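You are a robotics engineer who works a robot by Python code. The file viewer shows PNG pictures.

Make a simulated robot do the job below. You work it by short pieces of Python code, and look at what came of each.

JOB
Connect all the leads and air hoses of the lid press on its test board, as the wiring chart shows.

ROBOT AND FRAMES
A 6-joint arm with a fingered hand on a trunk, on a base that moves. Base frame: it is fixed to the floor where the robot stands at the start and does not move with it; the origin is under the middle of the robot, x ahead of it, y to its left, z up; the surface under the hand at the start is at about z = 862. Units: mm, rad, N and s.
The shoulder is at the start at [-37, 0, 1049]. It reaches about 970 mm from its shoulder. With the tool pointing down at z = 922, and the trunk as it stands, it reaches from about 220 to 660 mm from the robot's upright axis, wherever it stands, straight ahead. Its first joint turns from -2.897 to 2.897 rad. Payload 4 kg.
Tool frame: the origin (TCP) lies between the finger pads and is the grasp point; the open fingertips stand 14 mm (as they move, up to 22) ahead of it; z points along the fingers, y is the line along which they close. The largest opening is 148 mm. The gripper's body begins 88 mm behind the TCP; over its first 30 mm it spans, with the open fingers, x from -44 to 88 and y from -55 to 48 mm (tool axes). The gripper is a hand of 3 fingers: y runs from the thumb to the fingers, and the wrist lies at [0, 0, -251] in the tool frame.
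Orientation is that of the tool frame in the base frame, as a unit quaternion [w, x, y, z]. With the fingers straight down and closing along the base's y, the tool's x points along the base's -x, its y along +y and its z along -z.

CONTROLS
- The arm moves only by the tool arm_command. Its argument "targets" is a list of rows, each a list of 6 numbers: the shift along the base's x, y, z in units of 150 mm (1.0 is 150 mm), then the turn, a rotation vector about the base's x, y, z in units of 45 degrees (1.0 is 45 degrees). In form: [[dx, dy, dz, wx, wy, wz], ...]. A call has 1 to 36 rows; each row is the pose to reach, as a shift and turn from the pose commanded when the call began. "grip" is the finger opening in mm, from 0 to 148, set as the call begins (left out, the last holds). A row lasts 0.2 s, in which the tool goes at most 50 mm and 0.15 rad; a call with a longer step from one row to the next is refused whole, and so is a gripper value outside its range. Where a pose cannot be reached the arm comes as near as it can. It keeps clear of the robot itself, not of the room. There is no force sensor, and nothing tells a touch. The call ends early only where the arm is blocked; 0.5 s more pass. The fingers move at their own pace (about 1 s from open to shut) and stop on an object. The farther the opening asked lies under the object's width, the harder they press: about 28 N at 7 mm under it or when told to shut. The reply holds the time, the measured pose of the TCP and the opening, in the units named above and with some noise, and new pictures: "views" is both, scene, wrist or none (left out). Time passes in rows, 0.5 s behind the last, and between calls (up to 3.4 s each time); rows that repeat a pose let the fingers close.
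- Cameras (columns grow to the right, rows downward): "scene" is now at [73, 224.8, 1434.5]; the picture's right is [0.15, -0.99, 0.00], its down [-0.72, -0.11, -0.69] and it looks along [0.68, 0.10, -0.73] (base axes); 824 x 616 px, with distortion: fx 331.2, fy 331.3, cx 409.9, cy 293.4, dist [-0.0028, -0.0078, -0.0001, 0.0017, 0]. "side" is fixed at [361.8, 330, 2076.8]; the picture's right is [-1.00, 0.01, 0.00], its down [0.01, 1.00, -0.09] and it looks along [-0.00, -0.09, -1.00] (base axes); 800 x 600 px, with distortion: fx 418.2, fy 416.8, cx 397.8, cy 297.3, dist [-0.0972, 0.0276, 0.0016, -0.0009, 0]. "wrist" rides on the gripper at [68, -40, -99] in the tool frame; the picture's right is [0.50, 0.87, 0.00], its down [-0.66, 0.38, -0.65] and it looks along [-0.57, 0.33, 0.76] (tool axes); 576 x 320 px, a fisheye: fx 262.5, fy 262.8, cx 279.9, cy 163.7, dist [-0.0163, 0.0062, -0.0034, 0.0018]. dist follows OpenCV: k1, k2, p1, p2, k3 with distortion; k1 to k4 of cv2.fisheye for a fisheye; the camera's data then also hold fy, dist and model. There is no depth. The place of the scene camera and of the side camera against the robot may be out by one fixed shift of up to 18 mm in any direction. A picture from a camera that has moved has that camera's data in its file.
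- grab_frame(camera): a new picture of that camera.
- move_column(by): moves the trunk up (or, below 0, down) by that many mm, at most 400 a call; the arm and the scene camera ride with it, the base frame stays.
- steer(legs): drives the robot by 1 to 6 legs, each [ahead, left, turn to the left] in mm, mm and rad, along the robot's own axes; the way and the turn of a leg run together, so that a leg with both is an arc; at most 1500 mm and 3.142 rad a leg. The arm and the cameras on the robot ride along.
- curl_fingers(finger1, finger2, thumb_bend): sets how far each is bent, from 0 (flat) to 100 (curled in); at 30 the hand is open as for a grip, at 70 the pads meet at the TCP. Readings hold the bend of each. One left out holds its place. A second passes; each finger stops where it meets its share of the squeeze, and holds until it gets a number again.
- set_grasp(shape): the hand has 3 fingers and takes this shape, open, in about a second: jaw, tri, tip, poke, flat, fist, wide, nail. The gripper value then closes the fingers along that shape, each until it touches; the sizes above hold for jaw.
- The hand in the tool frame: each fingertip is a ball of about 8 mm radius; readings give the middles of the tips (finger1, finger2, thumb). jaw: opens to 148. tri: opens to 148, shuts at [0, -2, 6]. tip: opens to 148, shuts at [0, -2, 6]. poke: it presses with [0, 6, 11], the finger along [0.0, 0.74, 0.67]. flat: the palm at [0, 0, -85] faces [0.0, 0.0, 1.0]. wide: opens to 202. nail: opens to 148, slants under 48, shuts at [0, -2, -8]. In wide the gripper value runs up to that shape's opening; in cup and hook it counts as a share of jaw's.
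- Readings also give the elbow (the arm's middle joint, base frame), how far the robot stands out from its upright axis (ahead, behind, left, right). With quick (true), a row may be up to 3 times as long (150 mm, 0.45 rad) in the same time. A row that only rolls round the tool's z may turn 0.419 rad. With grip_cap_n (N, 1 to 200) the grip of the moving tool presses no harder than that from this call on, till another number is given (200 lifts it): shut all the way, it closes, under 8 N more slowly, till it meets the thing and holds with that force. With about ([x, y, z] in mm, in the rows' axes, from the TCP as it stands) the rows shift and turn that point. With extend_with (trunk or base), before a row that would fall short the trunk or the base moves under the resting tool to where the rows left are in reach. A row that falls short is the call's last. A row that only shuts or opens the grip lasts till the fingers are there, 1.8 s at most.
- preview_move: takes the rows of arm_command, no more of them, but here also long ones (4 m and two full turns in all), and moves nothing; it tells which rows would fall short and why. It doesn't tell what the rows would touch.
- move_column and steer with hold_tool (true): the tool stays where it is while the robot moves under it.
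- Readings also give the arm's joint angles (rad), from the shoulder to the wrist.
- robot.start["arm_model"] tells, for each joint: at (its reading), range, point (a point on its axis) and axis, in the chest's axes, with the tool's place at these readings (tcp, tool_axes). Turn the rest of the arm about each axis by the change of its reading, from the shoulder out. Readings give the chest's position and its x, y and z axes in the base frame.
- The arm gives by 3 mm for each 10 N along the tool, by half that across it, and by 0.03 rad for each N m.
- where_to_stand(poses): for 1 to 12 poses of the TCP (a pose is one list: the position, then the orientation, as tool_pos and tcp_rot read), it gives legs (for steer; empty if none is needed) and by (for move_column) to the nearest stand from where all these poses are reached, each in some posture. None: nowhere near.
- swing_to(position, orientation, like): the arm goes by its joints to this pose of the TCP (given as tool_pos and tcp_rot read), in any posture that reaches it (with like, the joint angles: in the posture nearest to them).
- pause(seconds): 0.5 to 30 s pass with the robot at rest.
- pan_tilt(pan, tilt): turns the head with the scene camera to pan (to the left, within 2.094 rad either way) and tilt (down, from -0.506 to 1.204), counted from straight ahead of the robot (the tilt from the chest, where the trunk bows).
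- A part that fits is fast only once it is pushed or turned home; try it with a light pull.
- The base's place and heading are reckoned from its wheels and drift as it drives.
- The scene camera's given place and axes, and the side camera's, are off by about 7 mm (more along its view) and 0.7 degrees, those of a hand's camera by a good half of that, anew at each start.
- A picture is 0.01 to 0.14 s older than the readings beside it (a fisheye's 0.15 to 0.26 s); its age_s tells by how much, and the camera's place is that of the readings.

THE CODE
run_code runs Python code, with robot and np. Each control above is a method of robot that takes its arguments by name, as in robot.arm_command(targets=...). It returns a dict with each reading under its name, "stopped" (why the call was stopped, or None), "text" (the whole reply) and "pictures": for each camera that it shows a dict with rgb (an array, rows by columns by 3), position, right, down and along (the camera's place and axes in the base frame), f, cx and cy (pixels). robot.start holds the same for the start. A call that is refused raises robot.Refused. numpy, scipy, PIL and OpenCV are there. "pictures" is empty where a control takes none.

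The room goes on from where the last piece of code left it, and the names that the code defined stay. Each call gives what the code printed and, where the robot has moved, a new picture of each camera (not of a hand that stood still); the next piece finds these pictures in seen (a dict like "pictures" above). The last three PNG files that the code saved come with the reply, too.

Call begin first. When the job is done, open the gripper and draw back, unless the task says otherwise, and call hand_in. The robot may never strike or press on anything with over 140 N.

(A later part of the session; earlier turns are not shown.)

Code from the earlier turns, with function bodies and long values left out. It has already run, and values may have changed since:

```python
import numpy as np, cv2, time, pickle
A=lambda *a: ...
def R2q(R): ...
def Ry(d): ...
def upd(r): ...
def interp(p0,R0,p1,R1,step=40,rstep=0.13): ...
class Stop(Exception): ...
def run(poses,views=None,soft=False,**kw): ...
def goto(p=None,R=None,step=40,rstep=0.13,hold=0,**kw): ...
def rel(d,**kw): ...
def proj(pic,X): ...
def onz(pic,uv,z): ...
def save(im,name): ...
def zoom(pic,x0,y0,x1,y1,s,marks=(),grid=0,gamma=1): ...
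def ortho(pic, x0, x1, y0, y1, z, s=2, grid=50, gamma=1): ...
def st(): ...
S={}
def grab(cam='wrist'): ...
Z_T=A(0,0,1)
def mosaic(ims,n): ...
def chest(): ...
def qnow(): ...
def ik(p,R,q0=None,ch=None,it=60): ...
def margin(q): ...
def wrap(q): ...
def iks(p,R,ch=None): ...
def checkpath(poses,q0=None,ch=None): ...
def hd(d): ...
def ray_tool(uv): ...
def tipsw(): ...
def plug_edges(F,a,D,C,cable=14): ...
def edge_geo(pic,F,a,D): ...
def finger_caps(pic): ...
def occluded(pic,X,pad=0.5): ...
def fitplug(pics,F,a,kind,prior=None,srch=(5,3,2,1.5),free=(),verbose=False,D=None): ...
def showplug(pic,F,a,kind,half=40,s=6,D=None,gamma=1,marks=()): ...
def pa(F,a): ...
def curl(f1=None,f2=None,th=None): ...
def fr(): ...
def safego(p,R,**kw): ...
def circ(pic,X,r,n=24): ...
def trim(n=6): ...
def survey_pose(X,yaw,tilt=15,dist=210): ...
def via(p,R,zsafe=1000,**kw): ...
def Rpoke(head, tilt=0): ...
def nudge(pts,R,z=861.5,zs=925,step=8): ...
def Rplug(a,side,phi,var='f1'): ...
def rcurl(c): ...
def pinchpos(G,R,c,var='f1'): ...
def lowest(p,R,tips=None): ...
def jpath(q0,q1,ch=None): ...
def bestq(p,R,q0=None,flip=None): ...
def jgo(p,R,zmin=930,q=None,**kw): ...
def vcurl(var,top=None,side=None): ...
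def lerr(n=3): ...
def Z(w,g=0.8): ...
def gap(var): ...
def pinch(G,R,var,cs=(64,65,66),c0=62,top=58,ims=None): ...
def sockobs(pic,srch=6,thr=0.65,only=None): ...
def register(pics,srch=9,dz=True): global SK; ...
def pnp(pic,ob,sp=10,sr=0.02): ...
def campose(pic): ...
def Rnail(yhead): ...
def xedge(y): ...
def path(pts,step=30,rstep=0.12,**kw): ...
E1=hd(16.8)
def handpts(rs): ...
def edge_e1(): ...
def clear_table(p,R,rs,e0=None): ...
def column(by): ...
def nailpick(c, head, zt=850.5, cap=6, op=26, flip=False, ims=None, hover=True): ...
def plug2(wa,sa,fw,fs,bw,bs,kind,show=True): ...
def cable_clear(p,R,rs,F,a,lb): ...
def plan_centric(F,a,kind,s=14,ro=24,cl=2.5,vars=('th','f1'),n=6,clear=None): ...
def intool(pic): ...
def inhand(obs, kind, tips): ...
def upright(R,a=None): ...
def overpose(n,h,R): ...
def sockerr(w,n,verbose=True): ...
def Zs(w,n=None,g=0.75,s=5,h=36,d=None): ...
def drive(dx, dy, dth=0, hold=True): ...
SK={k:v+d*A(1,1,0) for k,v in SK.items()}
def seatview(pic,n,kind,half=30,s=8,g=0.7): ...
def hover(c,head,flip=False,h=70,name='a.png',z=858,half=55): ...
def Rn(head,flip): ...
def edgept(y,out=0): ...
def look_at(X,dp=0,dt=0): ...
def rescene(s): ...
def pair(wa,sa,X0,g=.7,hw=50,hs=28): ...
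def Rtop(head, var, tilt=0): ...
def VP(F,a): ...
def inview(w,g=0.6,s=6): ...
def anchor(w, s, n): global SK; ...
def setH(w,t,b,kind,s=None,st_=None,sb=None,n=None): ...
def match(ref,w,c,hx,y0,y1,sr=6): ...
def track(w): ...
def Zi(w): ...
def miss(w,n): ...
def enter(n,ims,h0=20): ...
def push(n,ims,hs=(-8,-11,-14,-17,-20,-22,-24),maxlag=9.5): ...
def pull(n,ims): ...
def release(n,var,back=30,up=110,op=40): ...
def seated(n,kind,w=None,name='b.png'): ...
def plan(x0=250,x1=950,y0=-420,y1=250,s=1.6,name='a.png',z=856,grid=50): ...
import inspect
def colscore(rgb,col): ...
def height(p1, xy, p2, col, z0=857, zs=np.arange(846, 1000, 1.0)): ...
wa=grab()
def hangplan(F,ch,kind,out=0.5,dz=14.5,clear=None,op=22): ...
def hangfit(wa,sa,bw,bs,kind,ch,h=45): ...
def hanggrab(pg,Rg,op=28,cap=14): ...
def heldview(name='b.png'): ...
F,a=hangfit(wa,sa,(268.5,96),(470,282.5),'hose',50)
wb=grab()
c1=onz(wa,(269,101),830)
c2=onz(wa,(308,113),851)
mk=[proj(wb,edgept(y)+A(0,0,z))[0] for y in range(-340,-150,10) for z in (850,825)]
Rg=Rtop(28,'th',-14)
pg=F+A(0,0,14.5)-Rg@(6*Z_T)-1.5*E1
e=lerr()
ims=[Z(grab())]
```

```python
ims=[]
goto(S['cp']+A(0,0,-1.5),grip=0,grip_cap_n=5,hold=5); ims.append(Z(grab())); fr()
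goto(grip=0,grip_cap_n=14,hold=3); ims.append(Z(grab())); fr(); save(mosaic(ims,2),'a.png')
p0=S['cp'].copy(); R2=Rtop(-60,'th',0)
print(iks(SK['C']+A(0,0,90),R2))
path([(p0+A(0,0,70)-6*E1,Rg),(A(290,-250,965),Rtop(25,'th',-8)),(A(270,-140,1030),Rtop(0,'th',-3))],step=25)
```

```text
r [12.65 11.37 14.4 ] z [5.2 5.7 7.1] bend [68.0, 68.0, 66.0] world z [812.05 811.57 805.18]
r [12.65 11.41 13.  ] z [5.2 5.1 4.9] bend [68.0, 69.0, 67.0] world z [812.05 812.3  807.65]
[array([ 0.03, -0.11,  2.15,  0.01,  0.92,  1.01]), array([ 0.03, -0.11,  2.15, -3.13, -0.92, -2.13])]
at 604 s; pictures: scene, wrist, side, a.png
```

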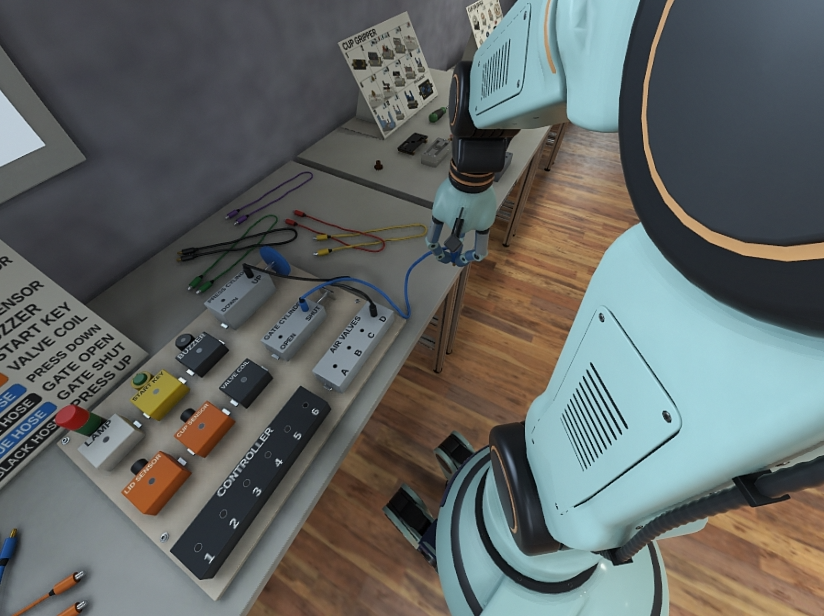

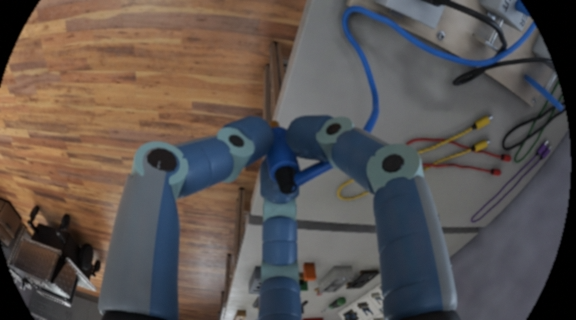

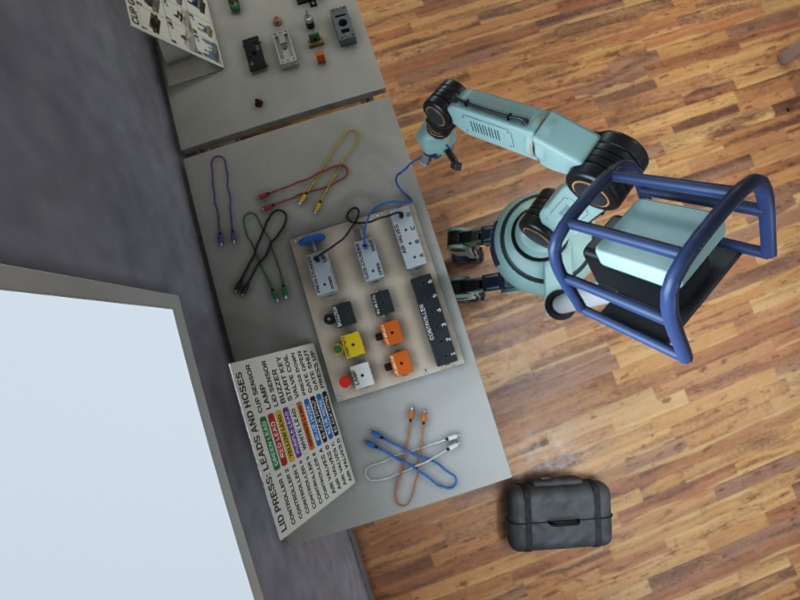

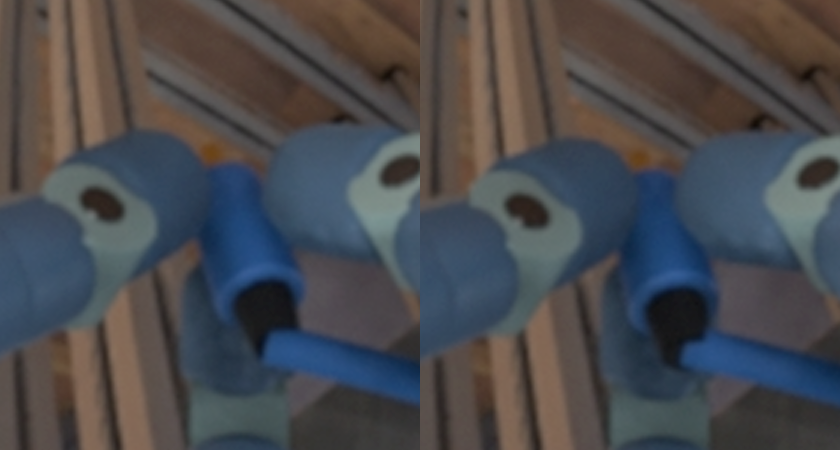

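```python
R2=Rtop(-80,'th',0)
pts=[(A(330,-60,1030),Rtop(-45,'th',0)),(SK['C']+A(0,0,110),R2),(SK['C']+A(0,0,85),R2)]
ps=[];a_=(S['cp'],S['cR'])
for b in pts: ps+=interp(*a_,*b); a_=b
ok,m,dq,qs=checkpath(ps); print(ok,m,dq,qs[:,1].min(),qs[-1])
path(pts,step=25); goto(hold=3); w,s=heldview()
```

```text
True 0.4071104598571109 0.18406058279880178 -0.199 [ 0.03 -0.1   2.16  0.01  0.9   1.36]
scene pnp 17 [ 6.63 -2.04  2.52  0.05  0.04  0.44] 0.04
at 608 s; pictures: scene, wrist, side, b.png
```

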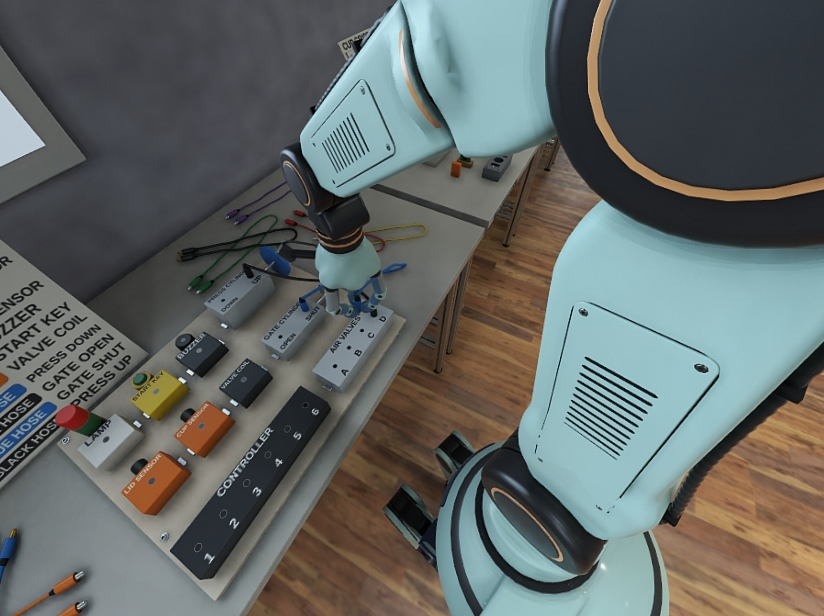

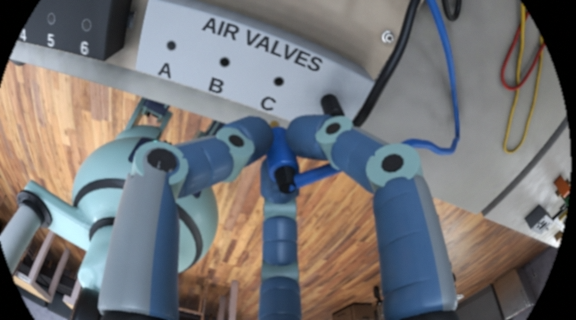

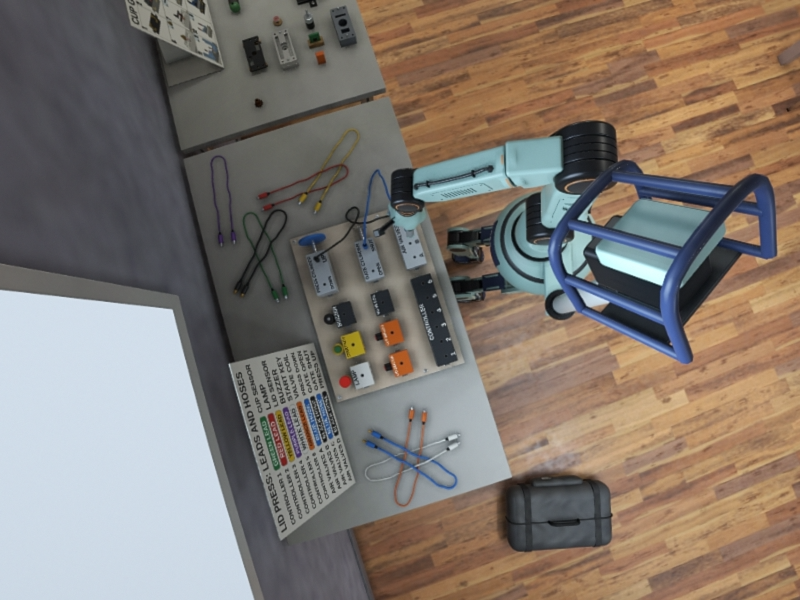

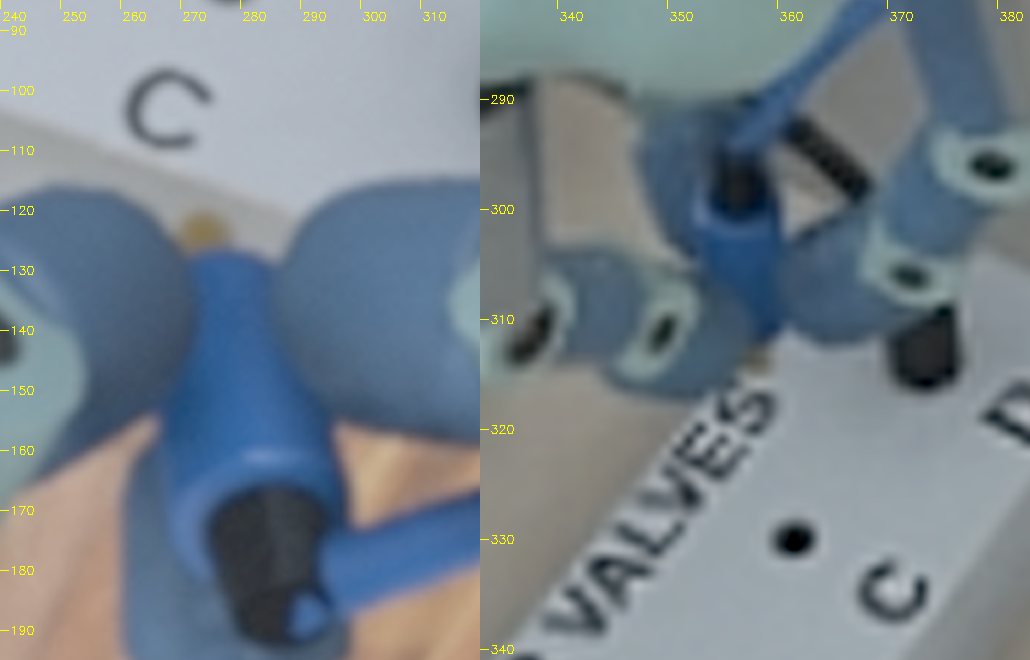

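```python
exec(inspect.getsource(run).replace("e>12","e>S.get('emax',12)")) if True else None
S['emax']=16
setH(w,(274.3,124.5),(283,172.5),'hose',s,(357.8,313.6),None,'C')
ims=[]; ok=enter('C',ims); print(ok)
if ok: push('C',ims,hs=(-8,-11,-14,-17,-20,-22,-24,-26),maxlag=10.5); pull('C',ims)
save(mosaic(ims,8),'a.png')
```

```text
Traceback (most recent call last):
  File "code110", line 2, in <module>
    exec(inspect.getsource(run).replace("e>12","e>S.get('emax',12)")) if True else None
         ~~~~~~~~~~~~~~~~~^^^^^
OSError: could not get source code
at 608 s; pictures: none, as the robot has not moved
```

```python
t=open('lib.py').read(); i=t.index('def run('); j=t.index('def goto(')
exec(t[i:j].replace("e>12","e>S.get('emax',12)"))
S['emax']=16
setH(w,(274.3,124.5),(283,172.5),'hose',s,(357.8,313.6),None,'C')
ims=[]; ok=enter('C',ims); print(ok)
if ok: push('C',ims,hs=(-8,-11,-14,-17,-20,-22,-24,-26),maxlag=10.5); pull('C',ims)
save(mosaic(ims,8),'a.png')
```

```text
scene pnp 17 [ 5.98 -2.58  2.99  0.08  0.04  0.45] 0.04
tip [ 0.61 -3.78 25.07] back [-1.25  2.4  -7.66] axis [ 0.06 -0.19  0.98] tilt 11.2 cost 0.7 sd [0.55 0.43 0.91]
track [0.25 0.5 ] 0.97 [-0.5   0.25] 0.98
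miss [  0.73   1.49 -20.44]
track [0.25 0.25] 0.97 [-0.5   0.25] 0.98
miss [ -0.31  -0.21 -11.57]
miss [-0.27  0.05 -4.36]
at -5: miss [-0.73 -0.17  3.74] lag 2.4 back moved [-0.25  1.25] 0.98
True
-8 lag 1.9 hand depth 5.8 slip [-0.25  1.5 ] 0.98
-11 lag 5.2 hand depth 6.7 slip [0.  2.5] 0.98
-14 lag 6.6 hand depth 8.4 slip [1.  4.5] 0.98
-17 lag 6.4 hand depth 11.1 slip [0.25 5.25] 0.98
-20 lag 8.9 hand depth 11.9 slip [1. 6.] 0.97
-22 lag 10.4 hand depth 13.3 slip [1.75 6.5 ] 0.98
-24 lag 12.1 hand depth 12.7 slip [3. 7.] 0.97
pull 0.5 lag 1.6 hand depth 11.5
pull 3.0 lag -1.2 hand depth 11.2
pull 0.5 lag 0.8 hand depth 11.7
at 623 s; pictures: scene, wrist, side, a.png
```

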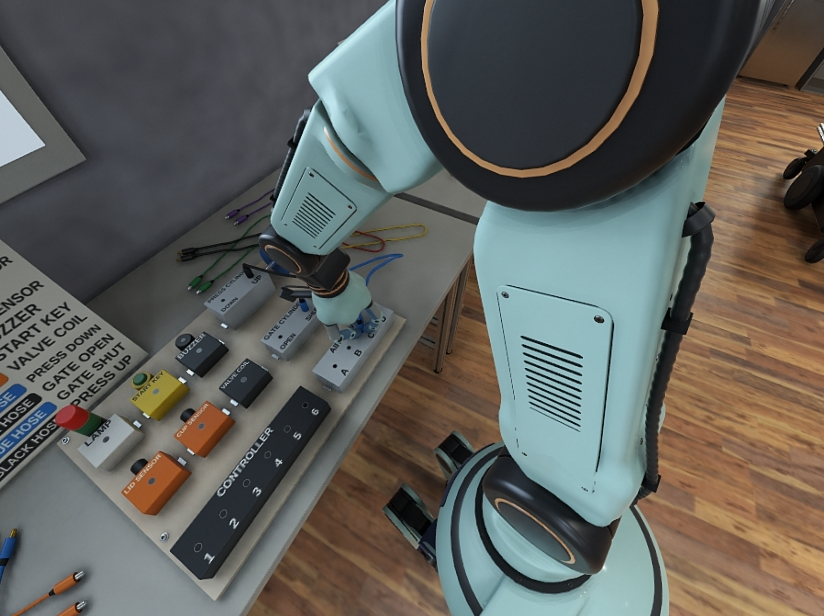

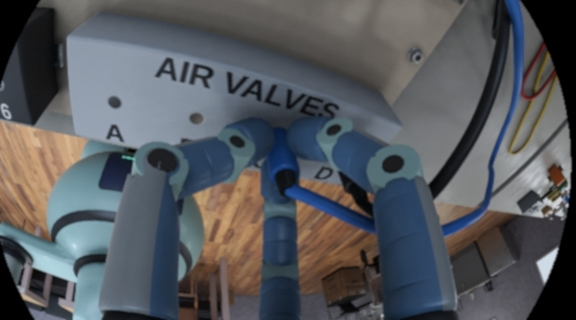

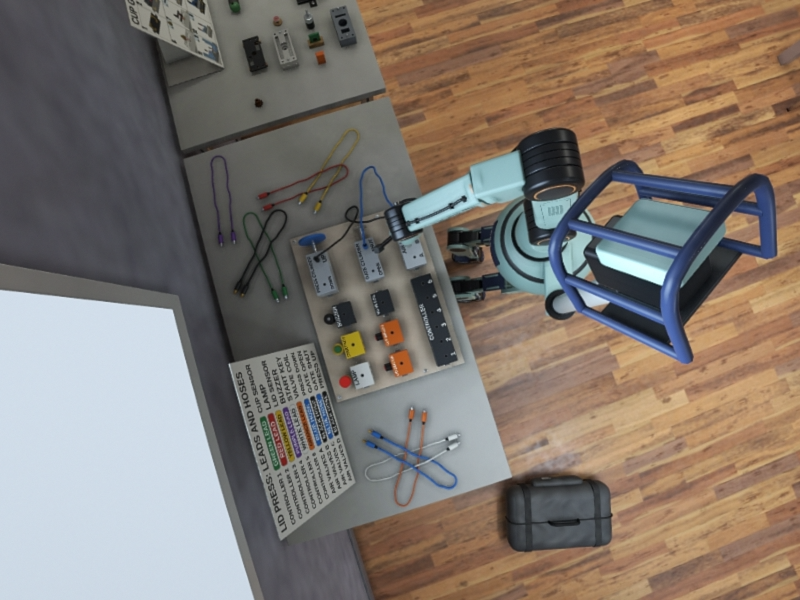

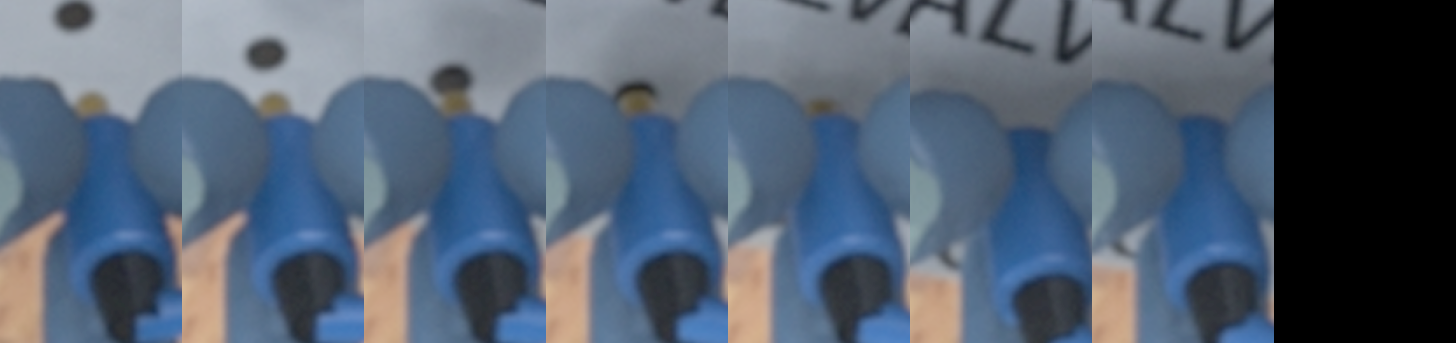

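```python
release('C','th',back=0,up=62,op=30); goto(grip=90,hold=4); seated('C','hose'); st()
```

```text
scene pnp 16 [ 5.86 -2.66  2.8   0.1   0.12  0.4 ] 0.03
C front face above the top: 0.7 mm
p [336.6  29.9 975.5] err [ 0.02 -1.62  0.48] rerr [-0.44  0.33 -0.27] q [-0.105, -0.047, 0.0, 2.136, -0.251, 0.946, 1.663] tips [[44.8, 26.5, 5.9], [-46.8, 26.4, 6.3], [-0.8, -53.8, 6.7]] t 627.9
at 628 s; pictures: scene, wrist, side, b.png
```

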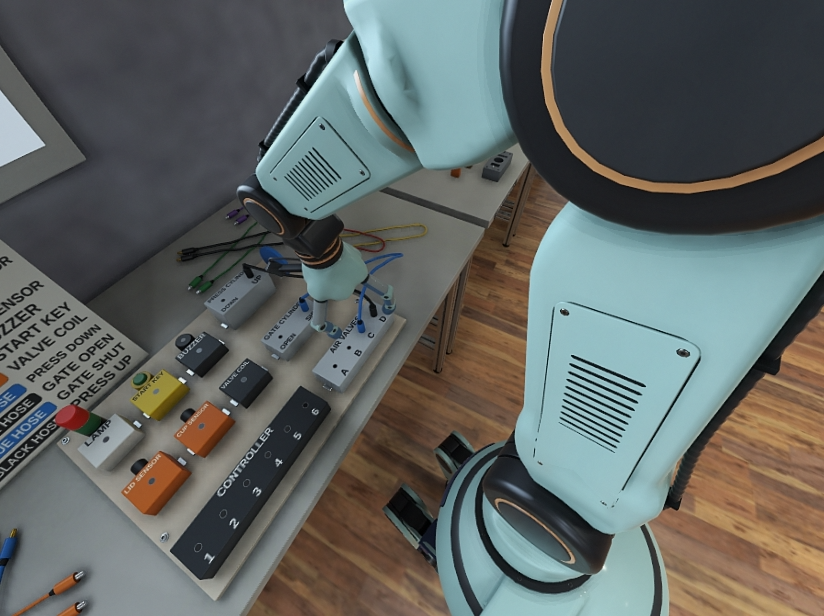

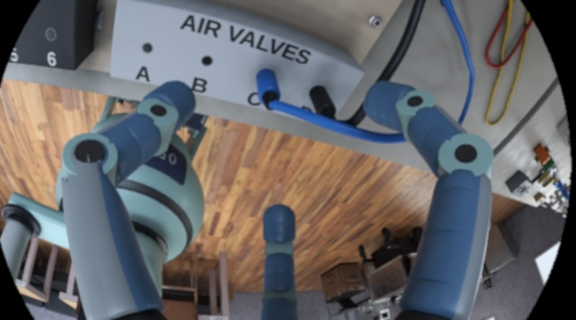

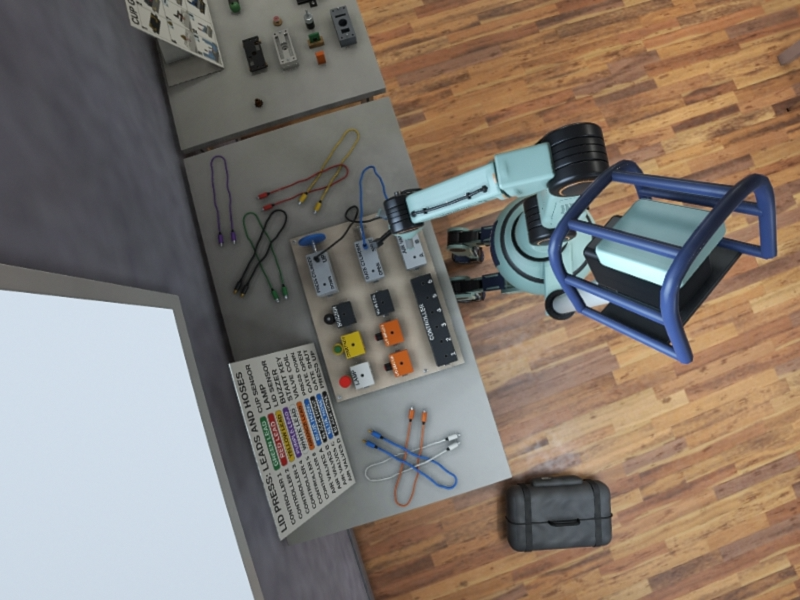

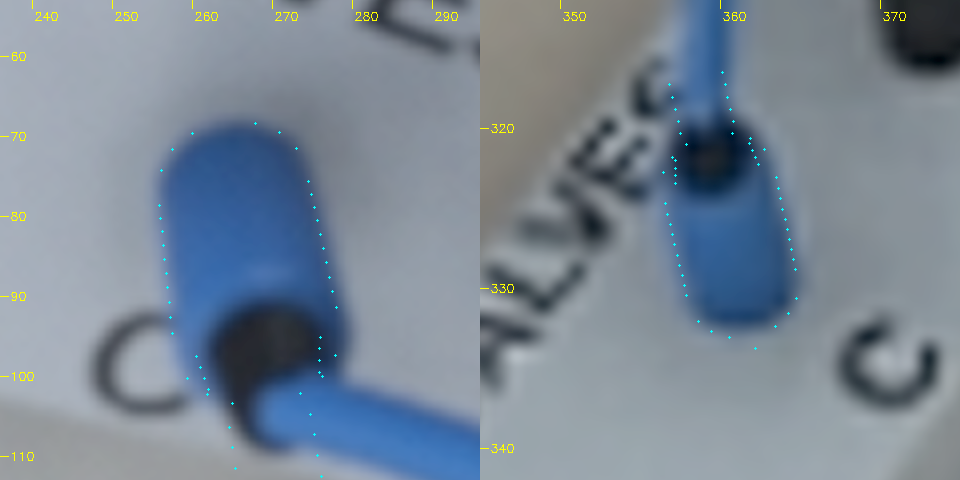

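```python
rel([0,0,60]); safego(A(520,-60,1060),Rtop(-80,'th',0),grip=148)
drive(85,-70)
look_at([700,0,850])
Rv=Rtop(-100,'th',0)
for y in (180,135,90,0):
    for t in (15,30):
        p,R=survey_pose(A(760,40,855),y,t,300); print(y,t,p,iks(p,R)[:1])
print(robot.where_to_stand(poses=[[830.,185.,852.]+R2q(Rn(70,False))]))
```

```text
[91.1, -29.2, 0.001] [517.5, -65.1, 1061.3] [0.08, 0.072, 0.0, 1.686, 0.005, 1.211, 1.319]
180 15 [ 806.45   40.34 1026.81] []
180 30 [ 760.4    40.34 1032.98] [array([-0.13,  0.44,  1.3 , -0.13,  0.71,  2.29])]
135 15 [ 793.08    7.39 1026.81] []
135 30 [ 760.52   39.95 1032.98] [array([-0.27,  0.61,  0.99, -0.55,  1.14, -2.96])]
90 15 [ 760.34   -6.45 1026.81] []
90 30 [ 760.34   39.6  1032.98] []
0 15 [ 713.55   39.66 1026.81] []
0 30 [ 759.6    39.66 1032.98] []
{'stopped': None, 'text': 'legs: [[225.0, 75.0, 0.0], [0.0, 0.0, 0.524]]\nby: -100.0', 'legs': [[225.0, 75.0, 0.0], [0.0, 0.0, 0.524]], 'by': -100.0, 'pictures': {}}
at 635 s; pictures: scene, wrist, side
```

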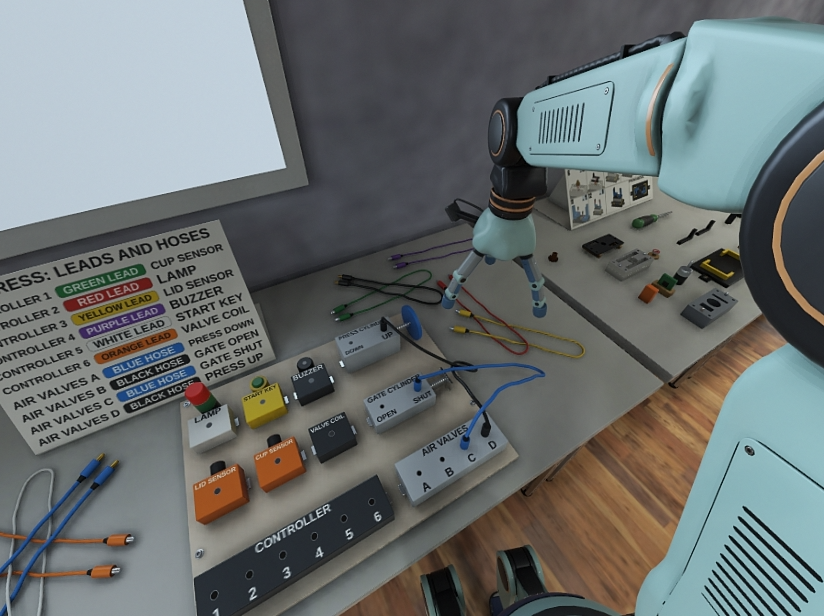

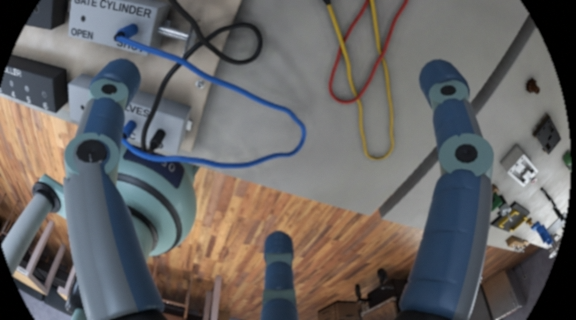

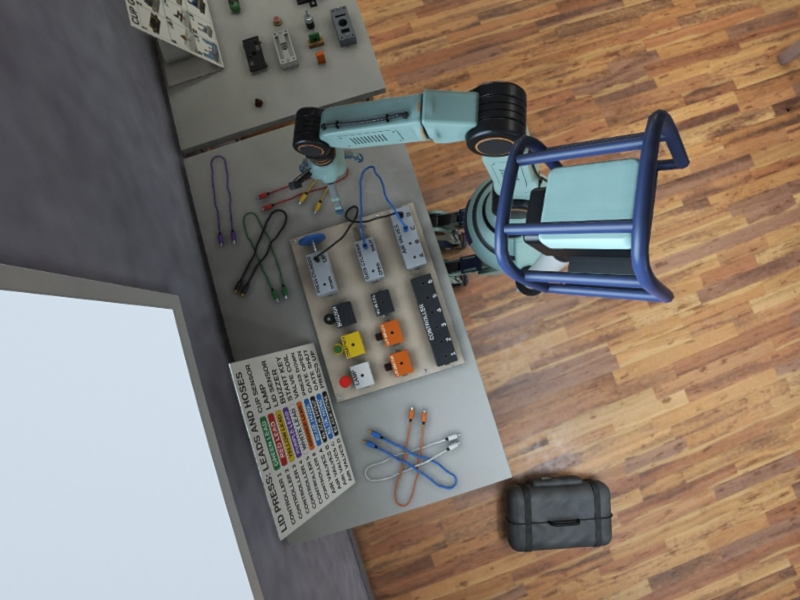

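```python
w0=grab()
p,R=survey_pose(A(750,50,855),180,30,290)
jgo(p,R,zmin=975,hold=3); w=grab()
save(ortho(w,640,920,-160,260,855,2.8,20,gamma=0.7),'a.png')
p2,R2_=survey_pose(A(720,-60,855),180,25,270); jgo(p2,R2_,zmin=960,hold=3); w2=grab()
save(ortho(w2,600,880,-240,140,855,3,20,gamma=0.7),'b.png')
save(zoom(w0,40,120,260,320,4,gamma=0.7),'c.png')
```

```text
at 638 s; pictures: scene, wrist, side, a.png, b.png, c.png
```

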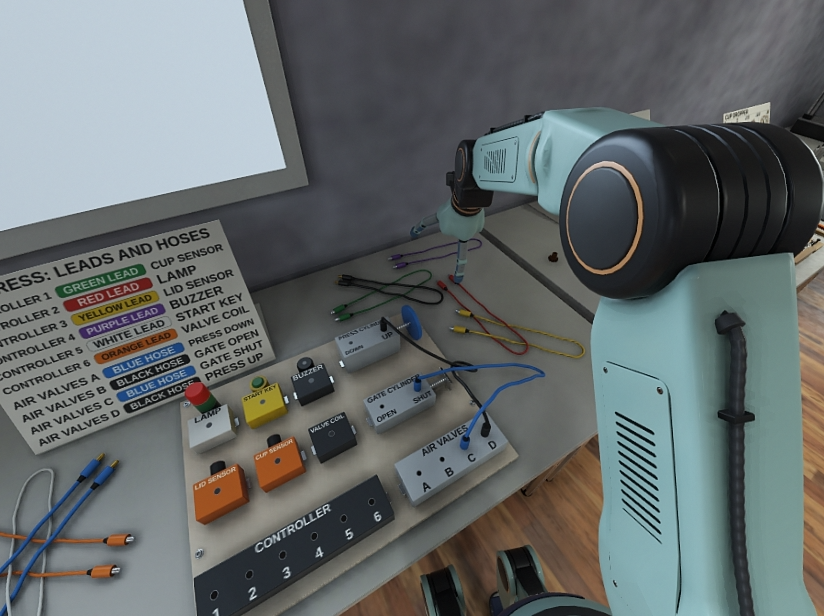

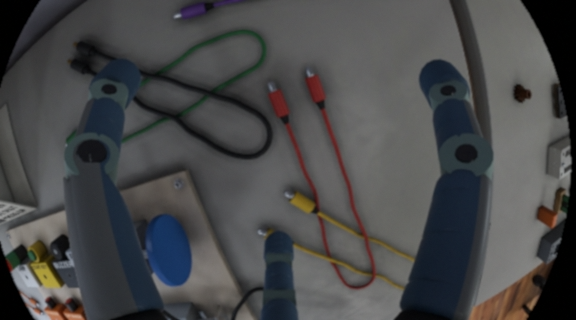

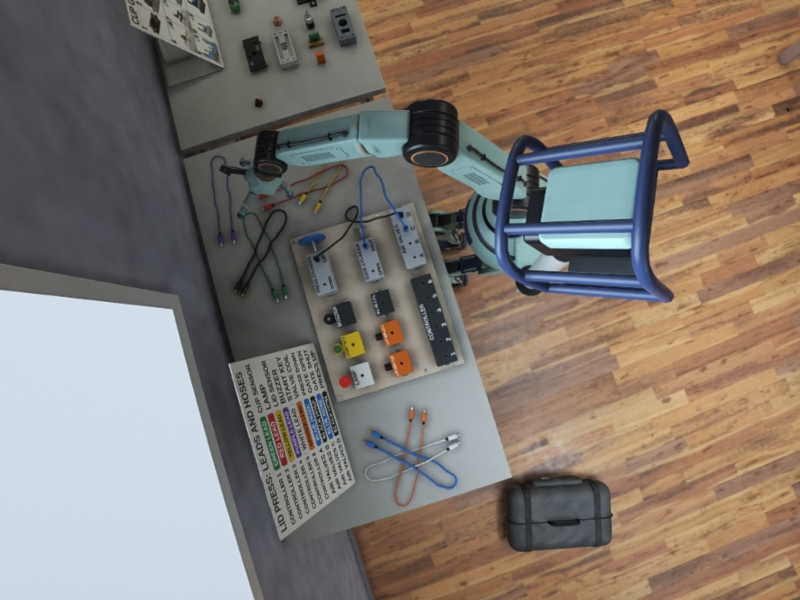

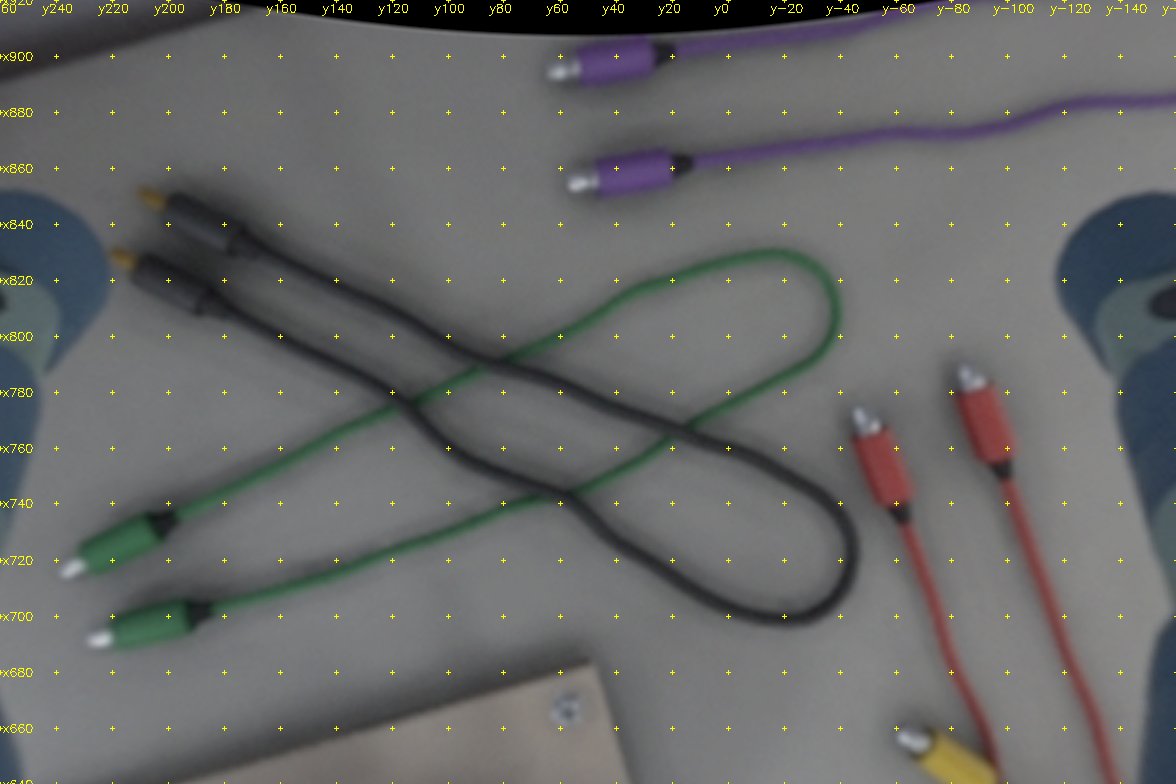

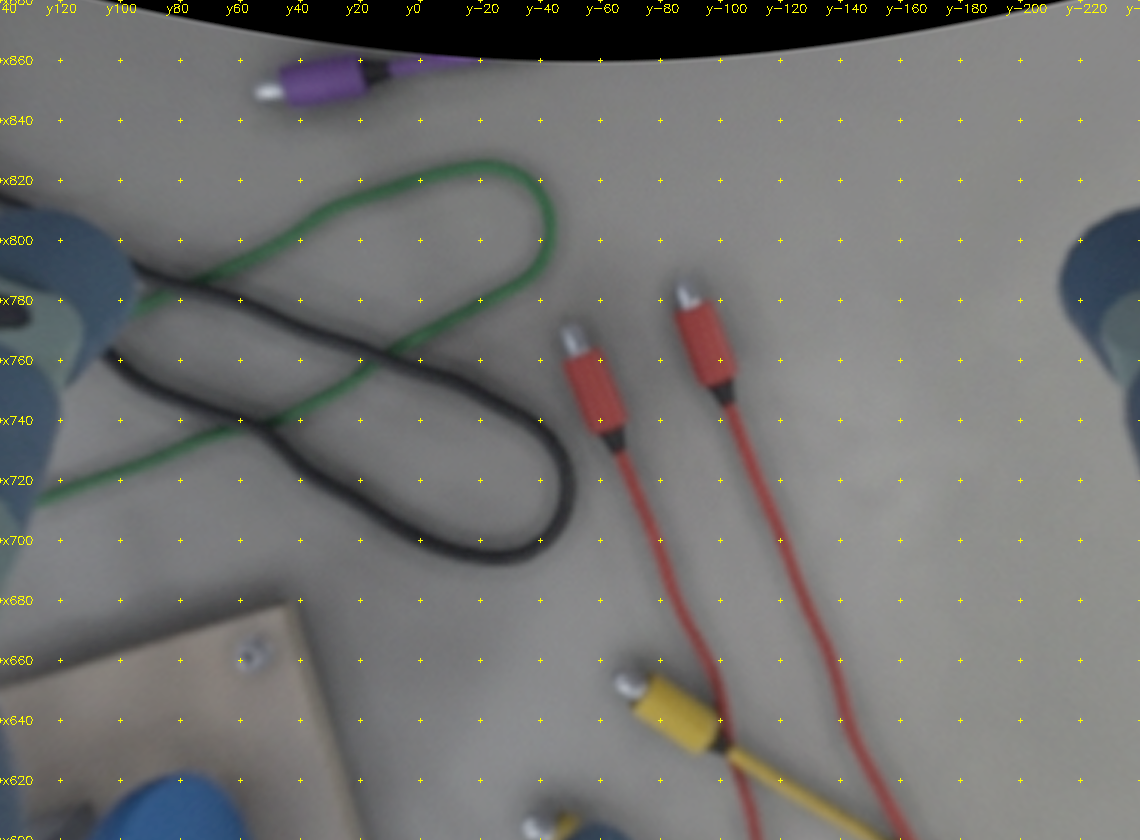

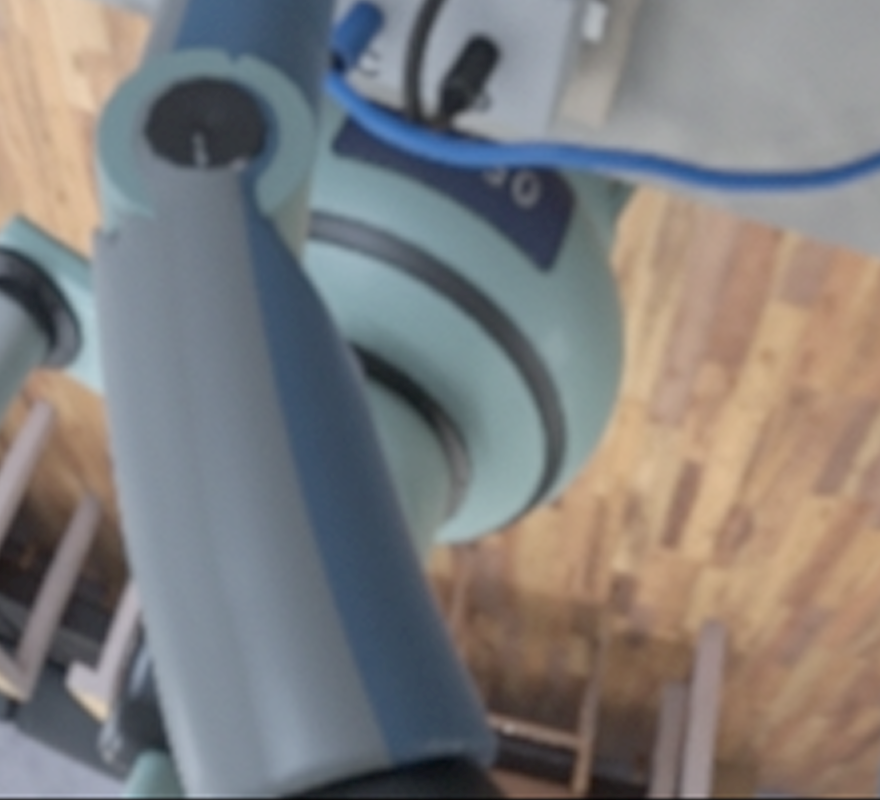

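```python
goto([620,-60,1010],Rtop(-100,'th',0)); drive(24,-60)
for fl in (False,True): print(fl,iks(A(703,2,850),Rn(60,fl))[:1],iks(A(703,2,915),Rn(60,fl))[:1])
upd(robot.set_grasp(shape='nail')); goto(grip=24,hold=2); print(qnow())
```

```text
[115.9, -87.6, 0.006] [619.3, -59.6, 1011.0] [-0.061, 0.304, 0.0, 1.487, -0.014, 1.171, 1.812]
False [array([-0.15,  0.73,  1.22, -0.03,  1.02, -2.45])] [array([-0.15,  0.65,  1.17, -0.03,  1.15, -2.45])]
True [array([-0.15,  0.73,  1.22, -0.03,  1.02,  0.69])] [array([-0.15,  0.65,  1.17, -0.03,  1.15,  0.69])]
[-0.06  0.3   1.49 -0.01  1.17  1.81]
at 645 s; pictures: scene, wrist, side
```

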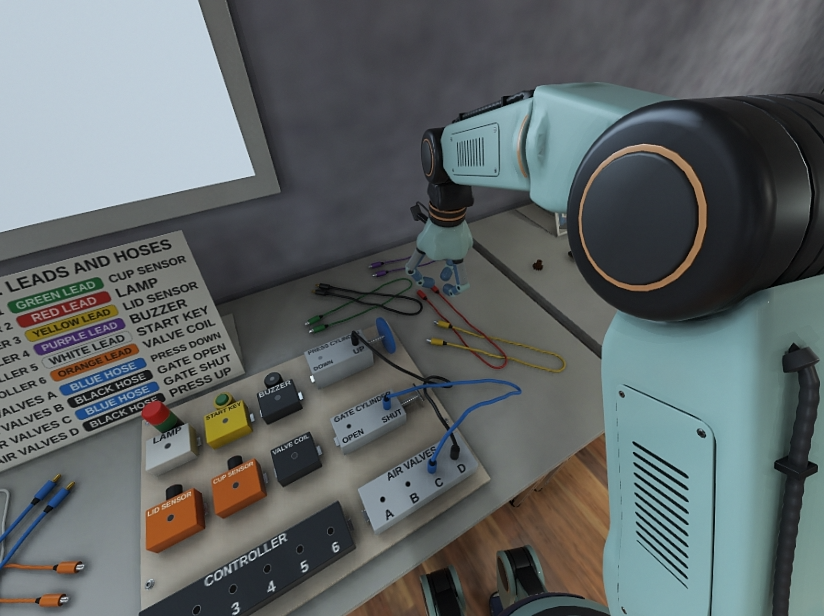

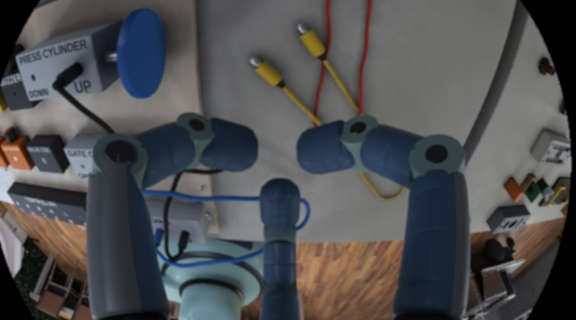

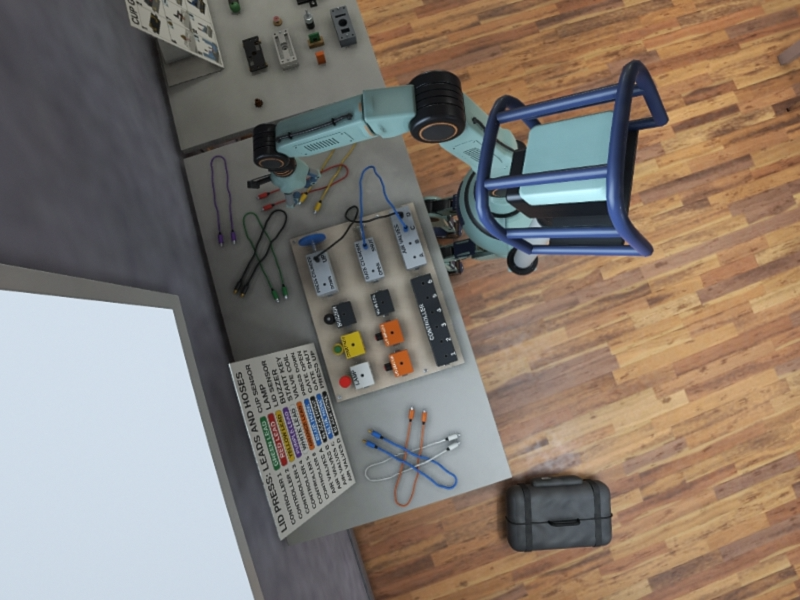

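```python
hover((703,2),60,True,h=62,z=853,half=50); st()
```

```text
p [701.8  13.3 913.6] err [-1.2 -0.7  1.6] rerr [-0.11  0.2  -0.25] q [-0.173, 0.656, 0.0, 1.164, -0.035, 1.148, 0.712] tips [[17.2, 9.5, -8.1], [-17.0, 10.3, -7.6], [-0.3, -19.9, -8.1]] t 647.7
at 648 s; pictures: scene, wrist, side, a.png
```

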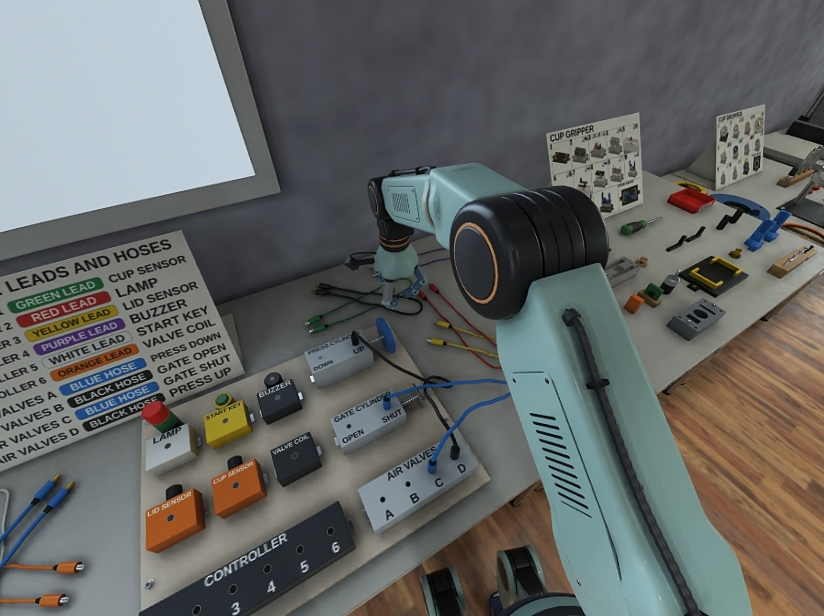

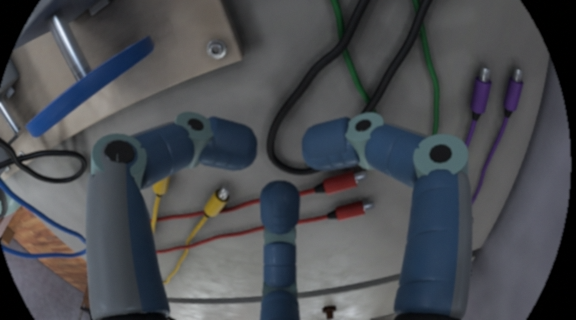

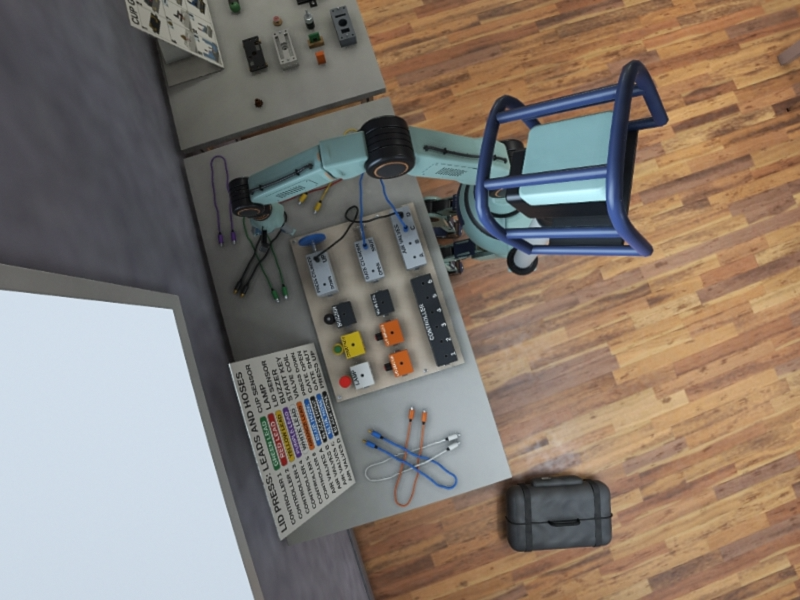

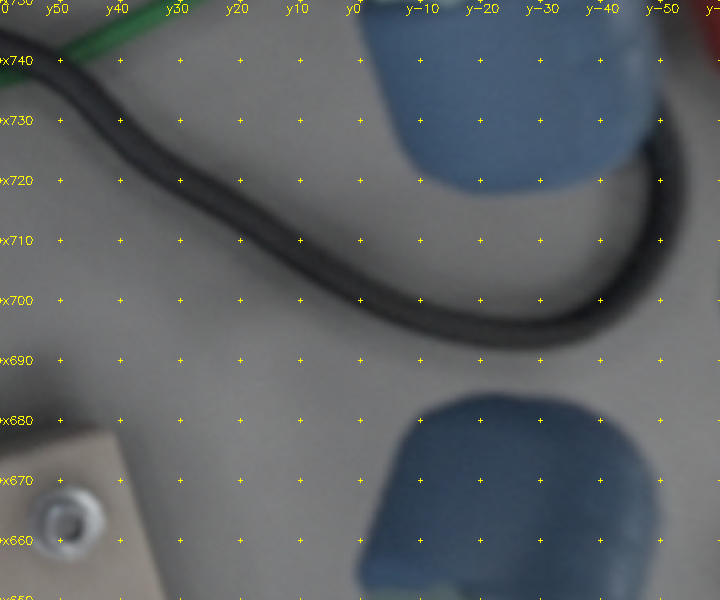

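```python
ims=[]; nailpick((704.5,5),58,zt=848.5,flip=True,op=20,cap=7,ims=ims)
rel([0,0,16],step=6,hold=1); ims.append(Z(grab())); fr()
save(mosaic(ims,3),'a.png')
if S['r']['grip_width']>2.5:
    path([(A(700,0,960),Rn(58,True)),(A(670,0,1030),Rn(58,True))],step=20)
```

```text
e [-0.98 -0.38 -0.43] down [-0.32  0.58 -0.1 ]
r [16.77 17.61 17.8 ] z [-8.3 -8.4 -7.5] bend [70.0, 70.0, 58.0] world z [856.67 856.82 855.92]
width 4.8
r [11.37  8.79 10.6 ] z [-6.8 -7.6 -8.1] bend [73.0, 74.0, 62.0] world z [855.58 856.41 856.91]
r [11.37  9.02 10.6 ] z [-6.8 -8.4 -8.1] bend [73.0, 74.0, 62.0] world z [871.95 873.61 873.32]
at 657 s; pictures: scene, wrist, side, a.png
```

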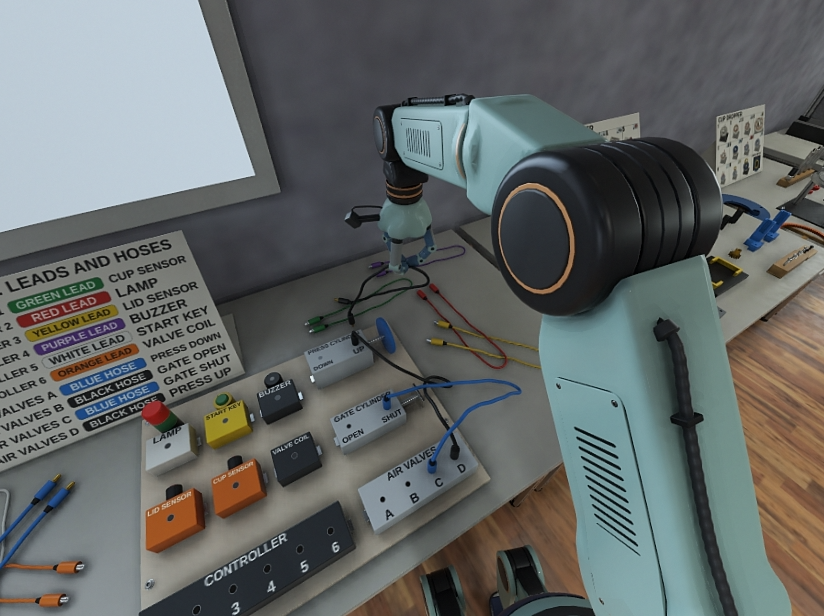

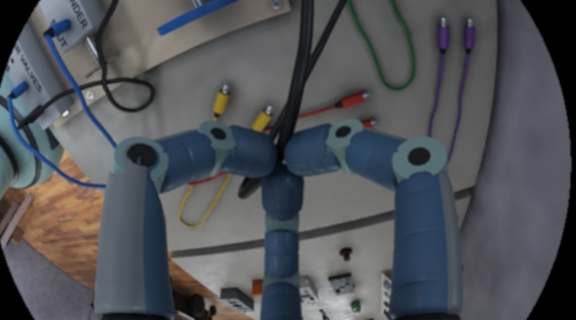

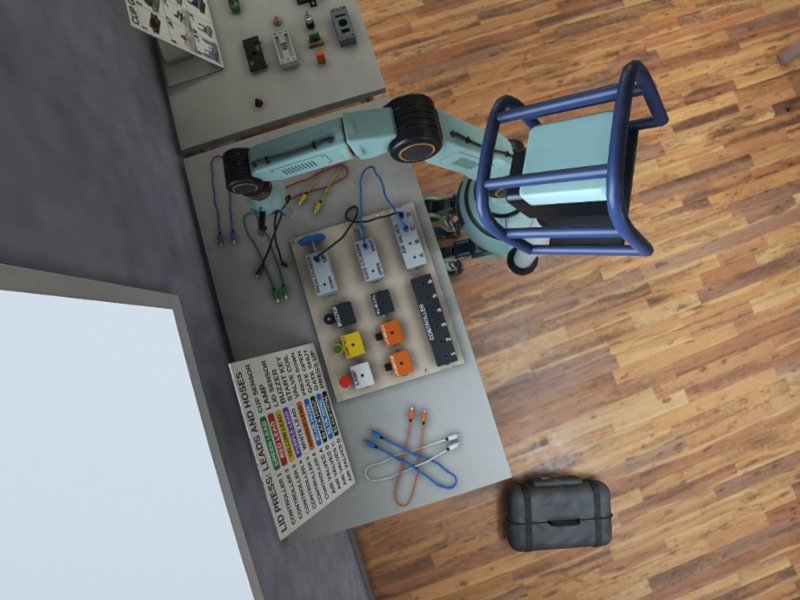

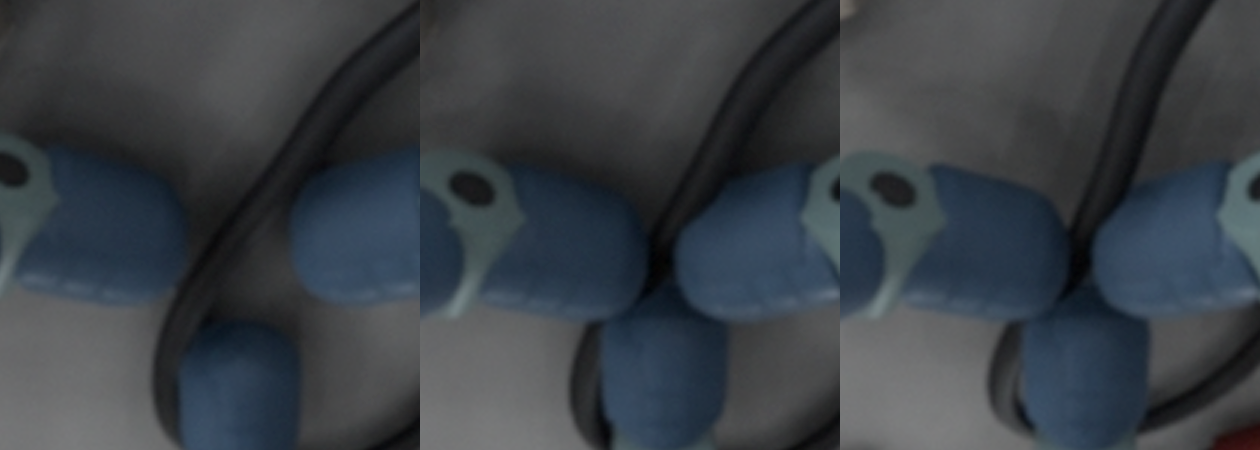

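```python
def chk(pts):
    ps=[];a_=(S['cp'],S['cR'])
    for b in pts: ps+=interp(*a_,*b); a_=b
    ok,m,dq,qs=checkpath(ps); print('path',ok,round(m,2),round(dq,2),'q1min',qs[:,1].min().round(2),qs[-1]); return ok and m>0.04 and dq<0.5 and qs[:,1].min()>-0.26
def spath(pts,**kw):
    if not chk(pts): raise Stop()
    return path(pts,**kw)
Rt=Ry(-25)@Rn(58,True)
spath([(A(700,20,1100),Ry(-15)@Rn(58,True)),(A(710,20,1230),Rt)],step=18); goto(hold=4); fr()
```

```text
path True 0.7 0.08 q1min 0.29 [-0.24  0.29  0.94 -0.15  1.31  0.8 ]
r [10.68  9.02 10.6 ] z [-7.8 -8.4 -8.1] bend [73.0, 74.0, 62.0] world z [1241.2  1238.04 1233.49]
at 664 s; pictures: scene, wrist, side
```

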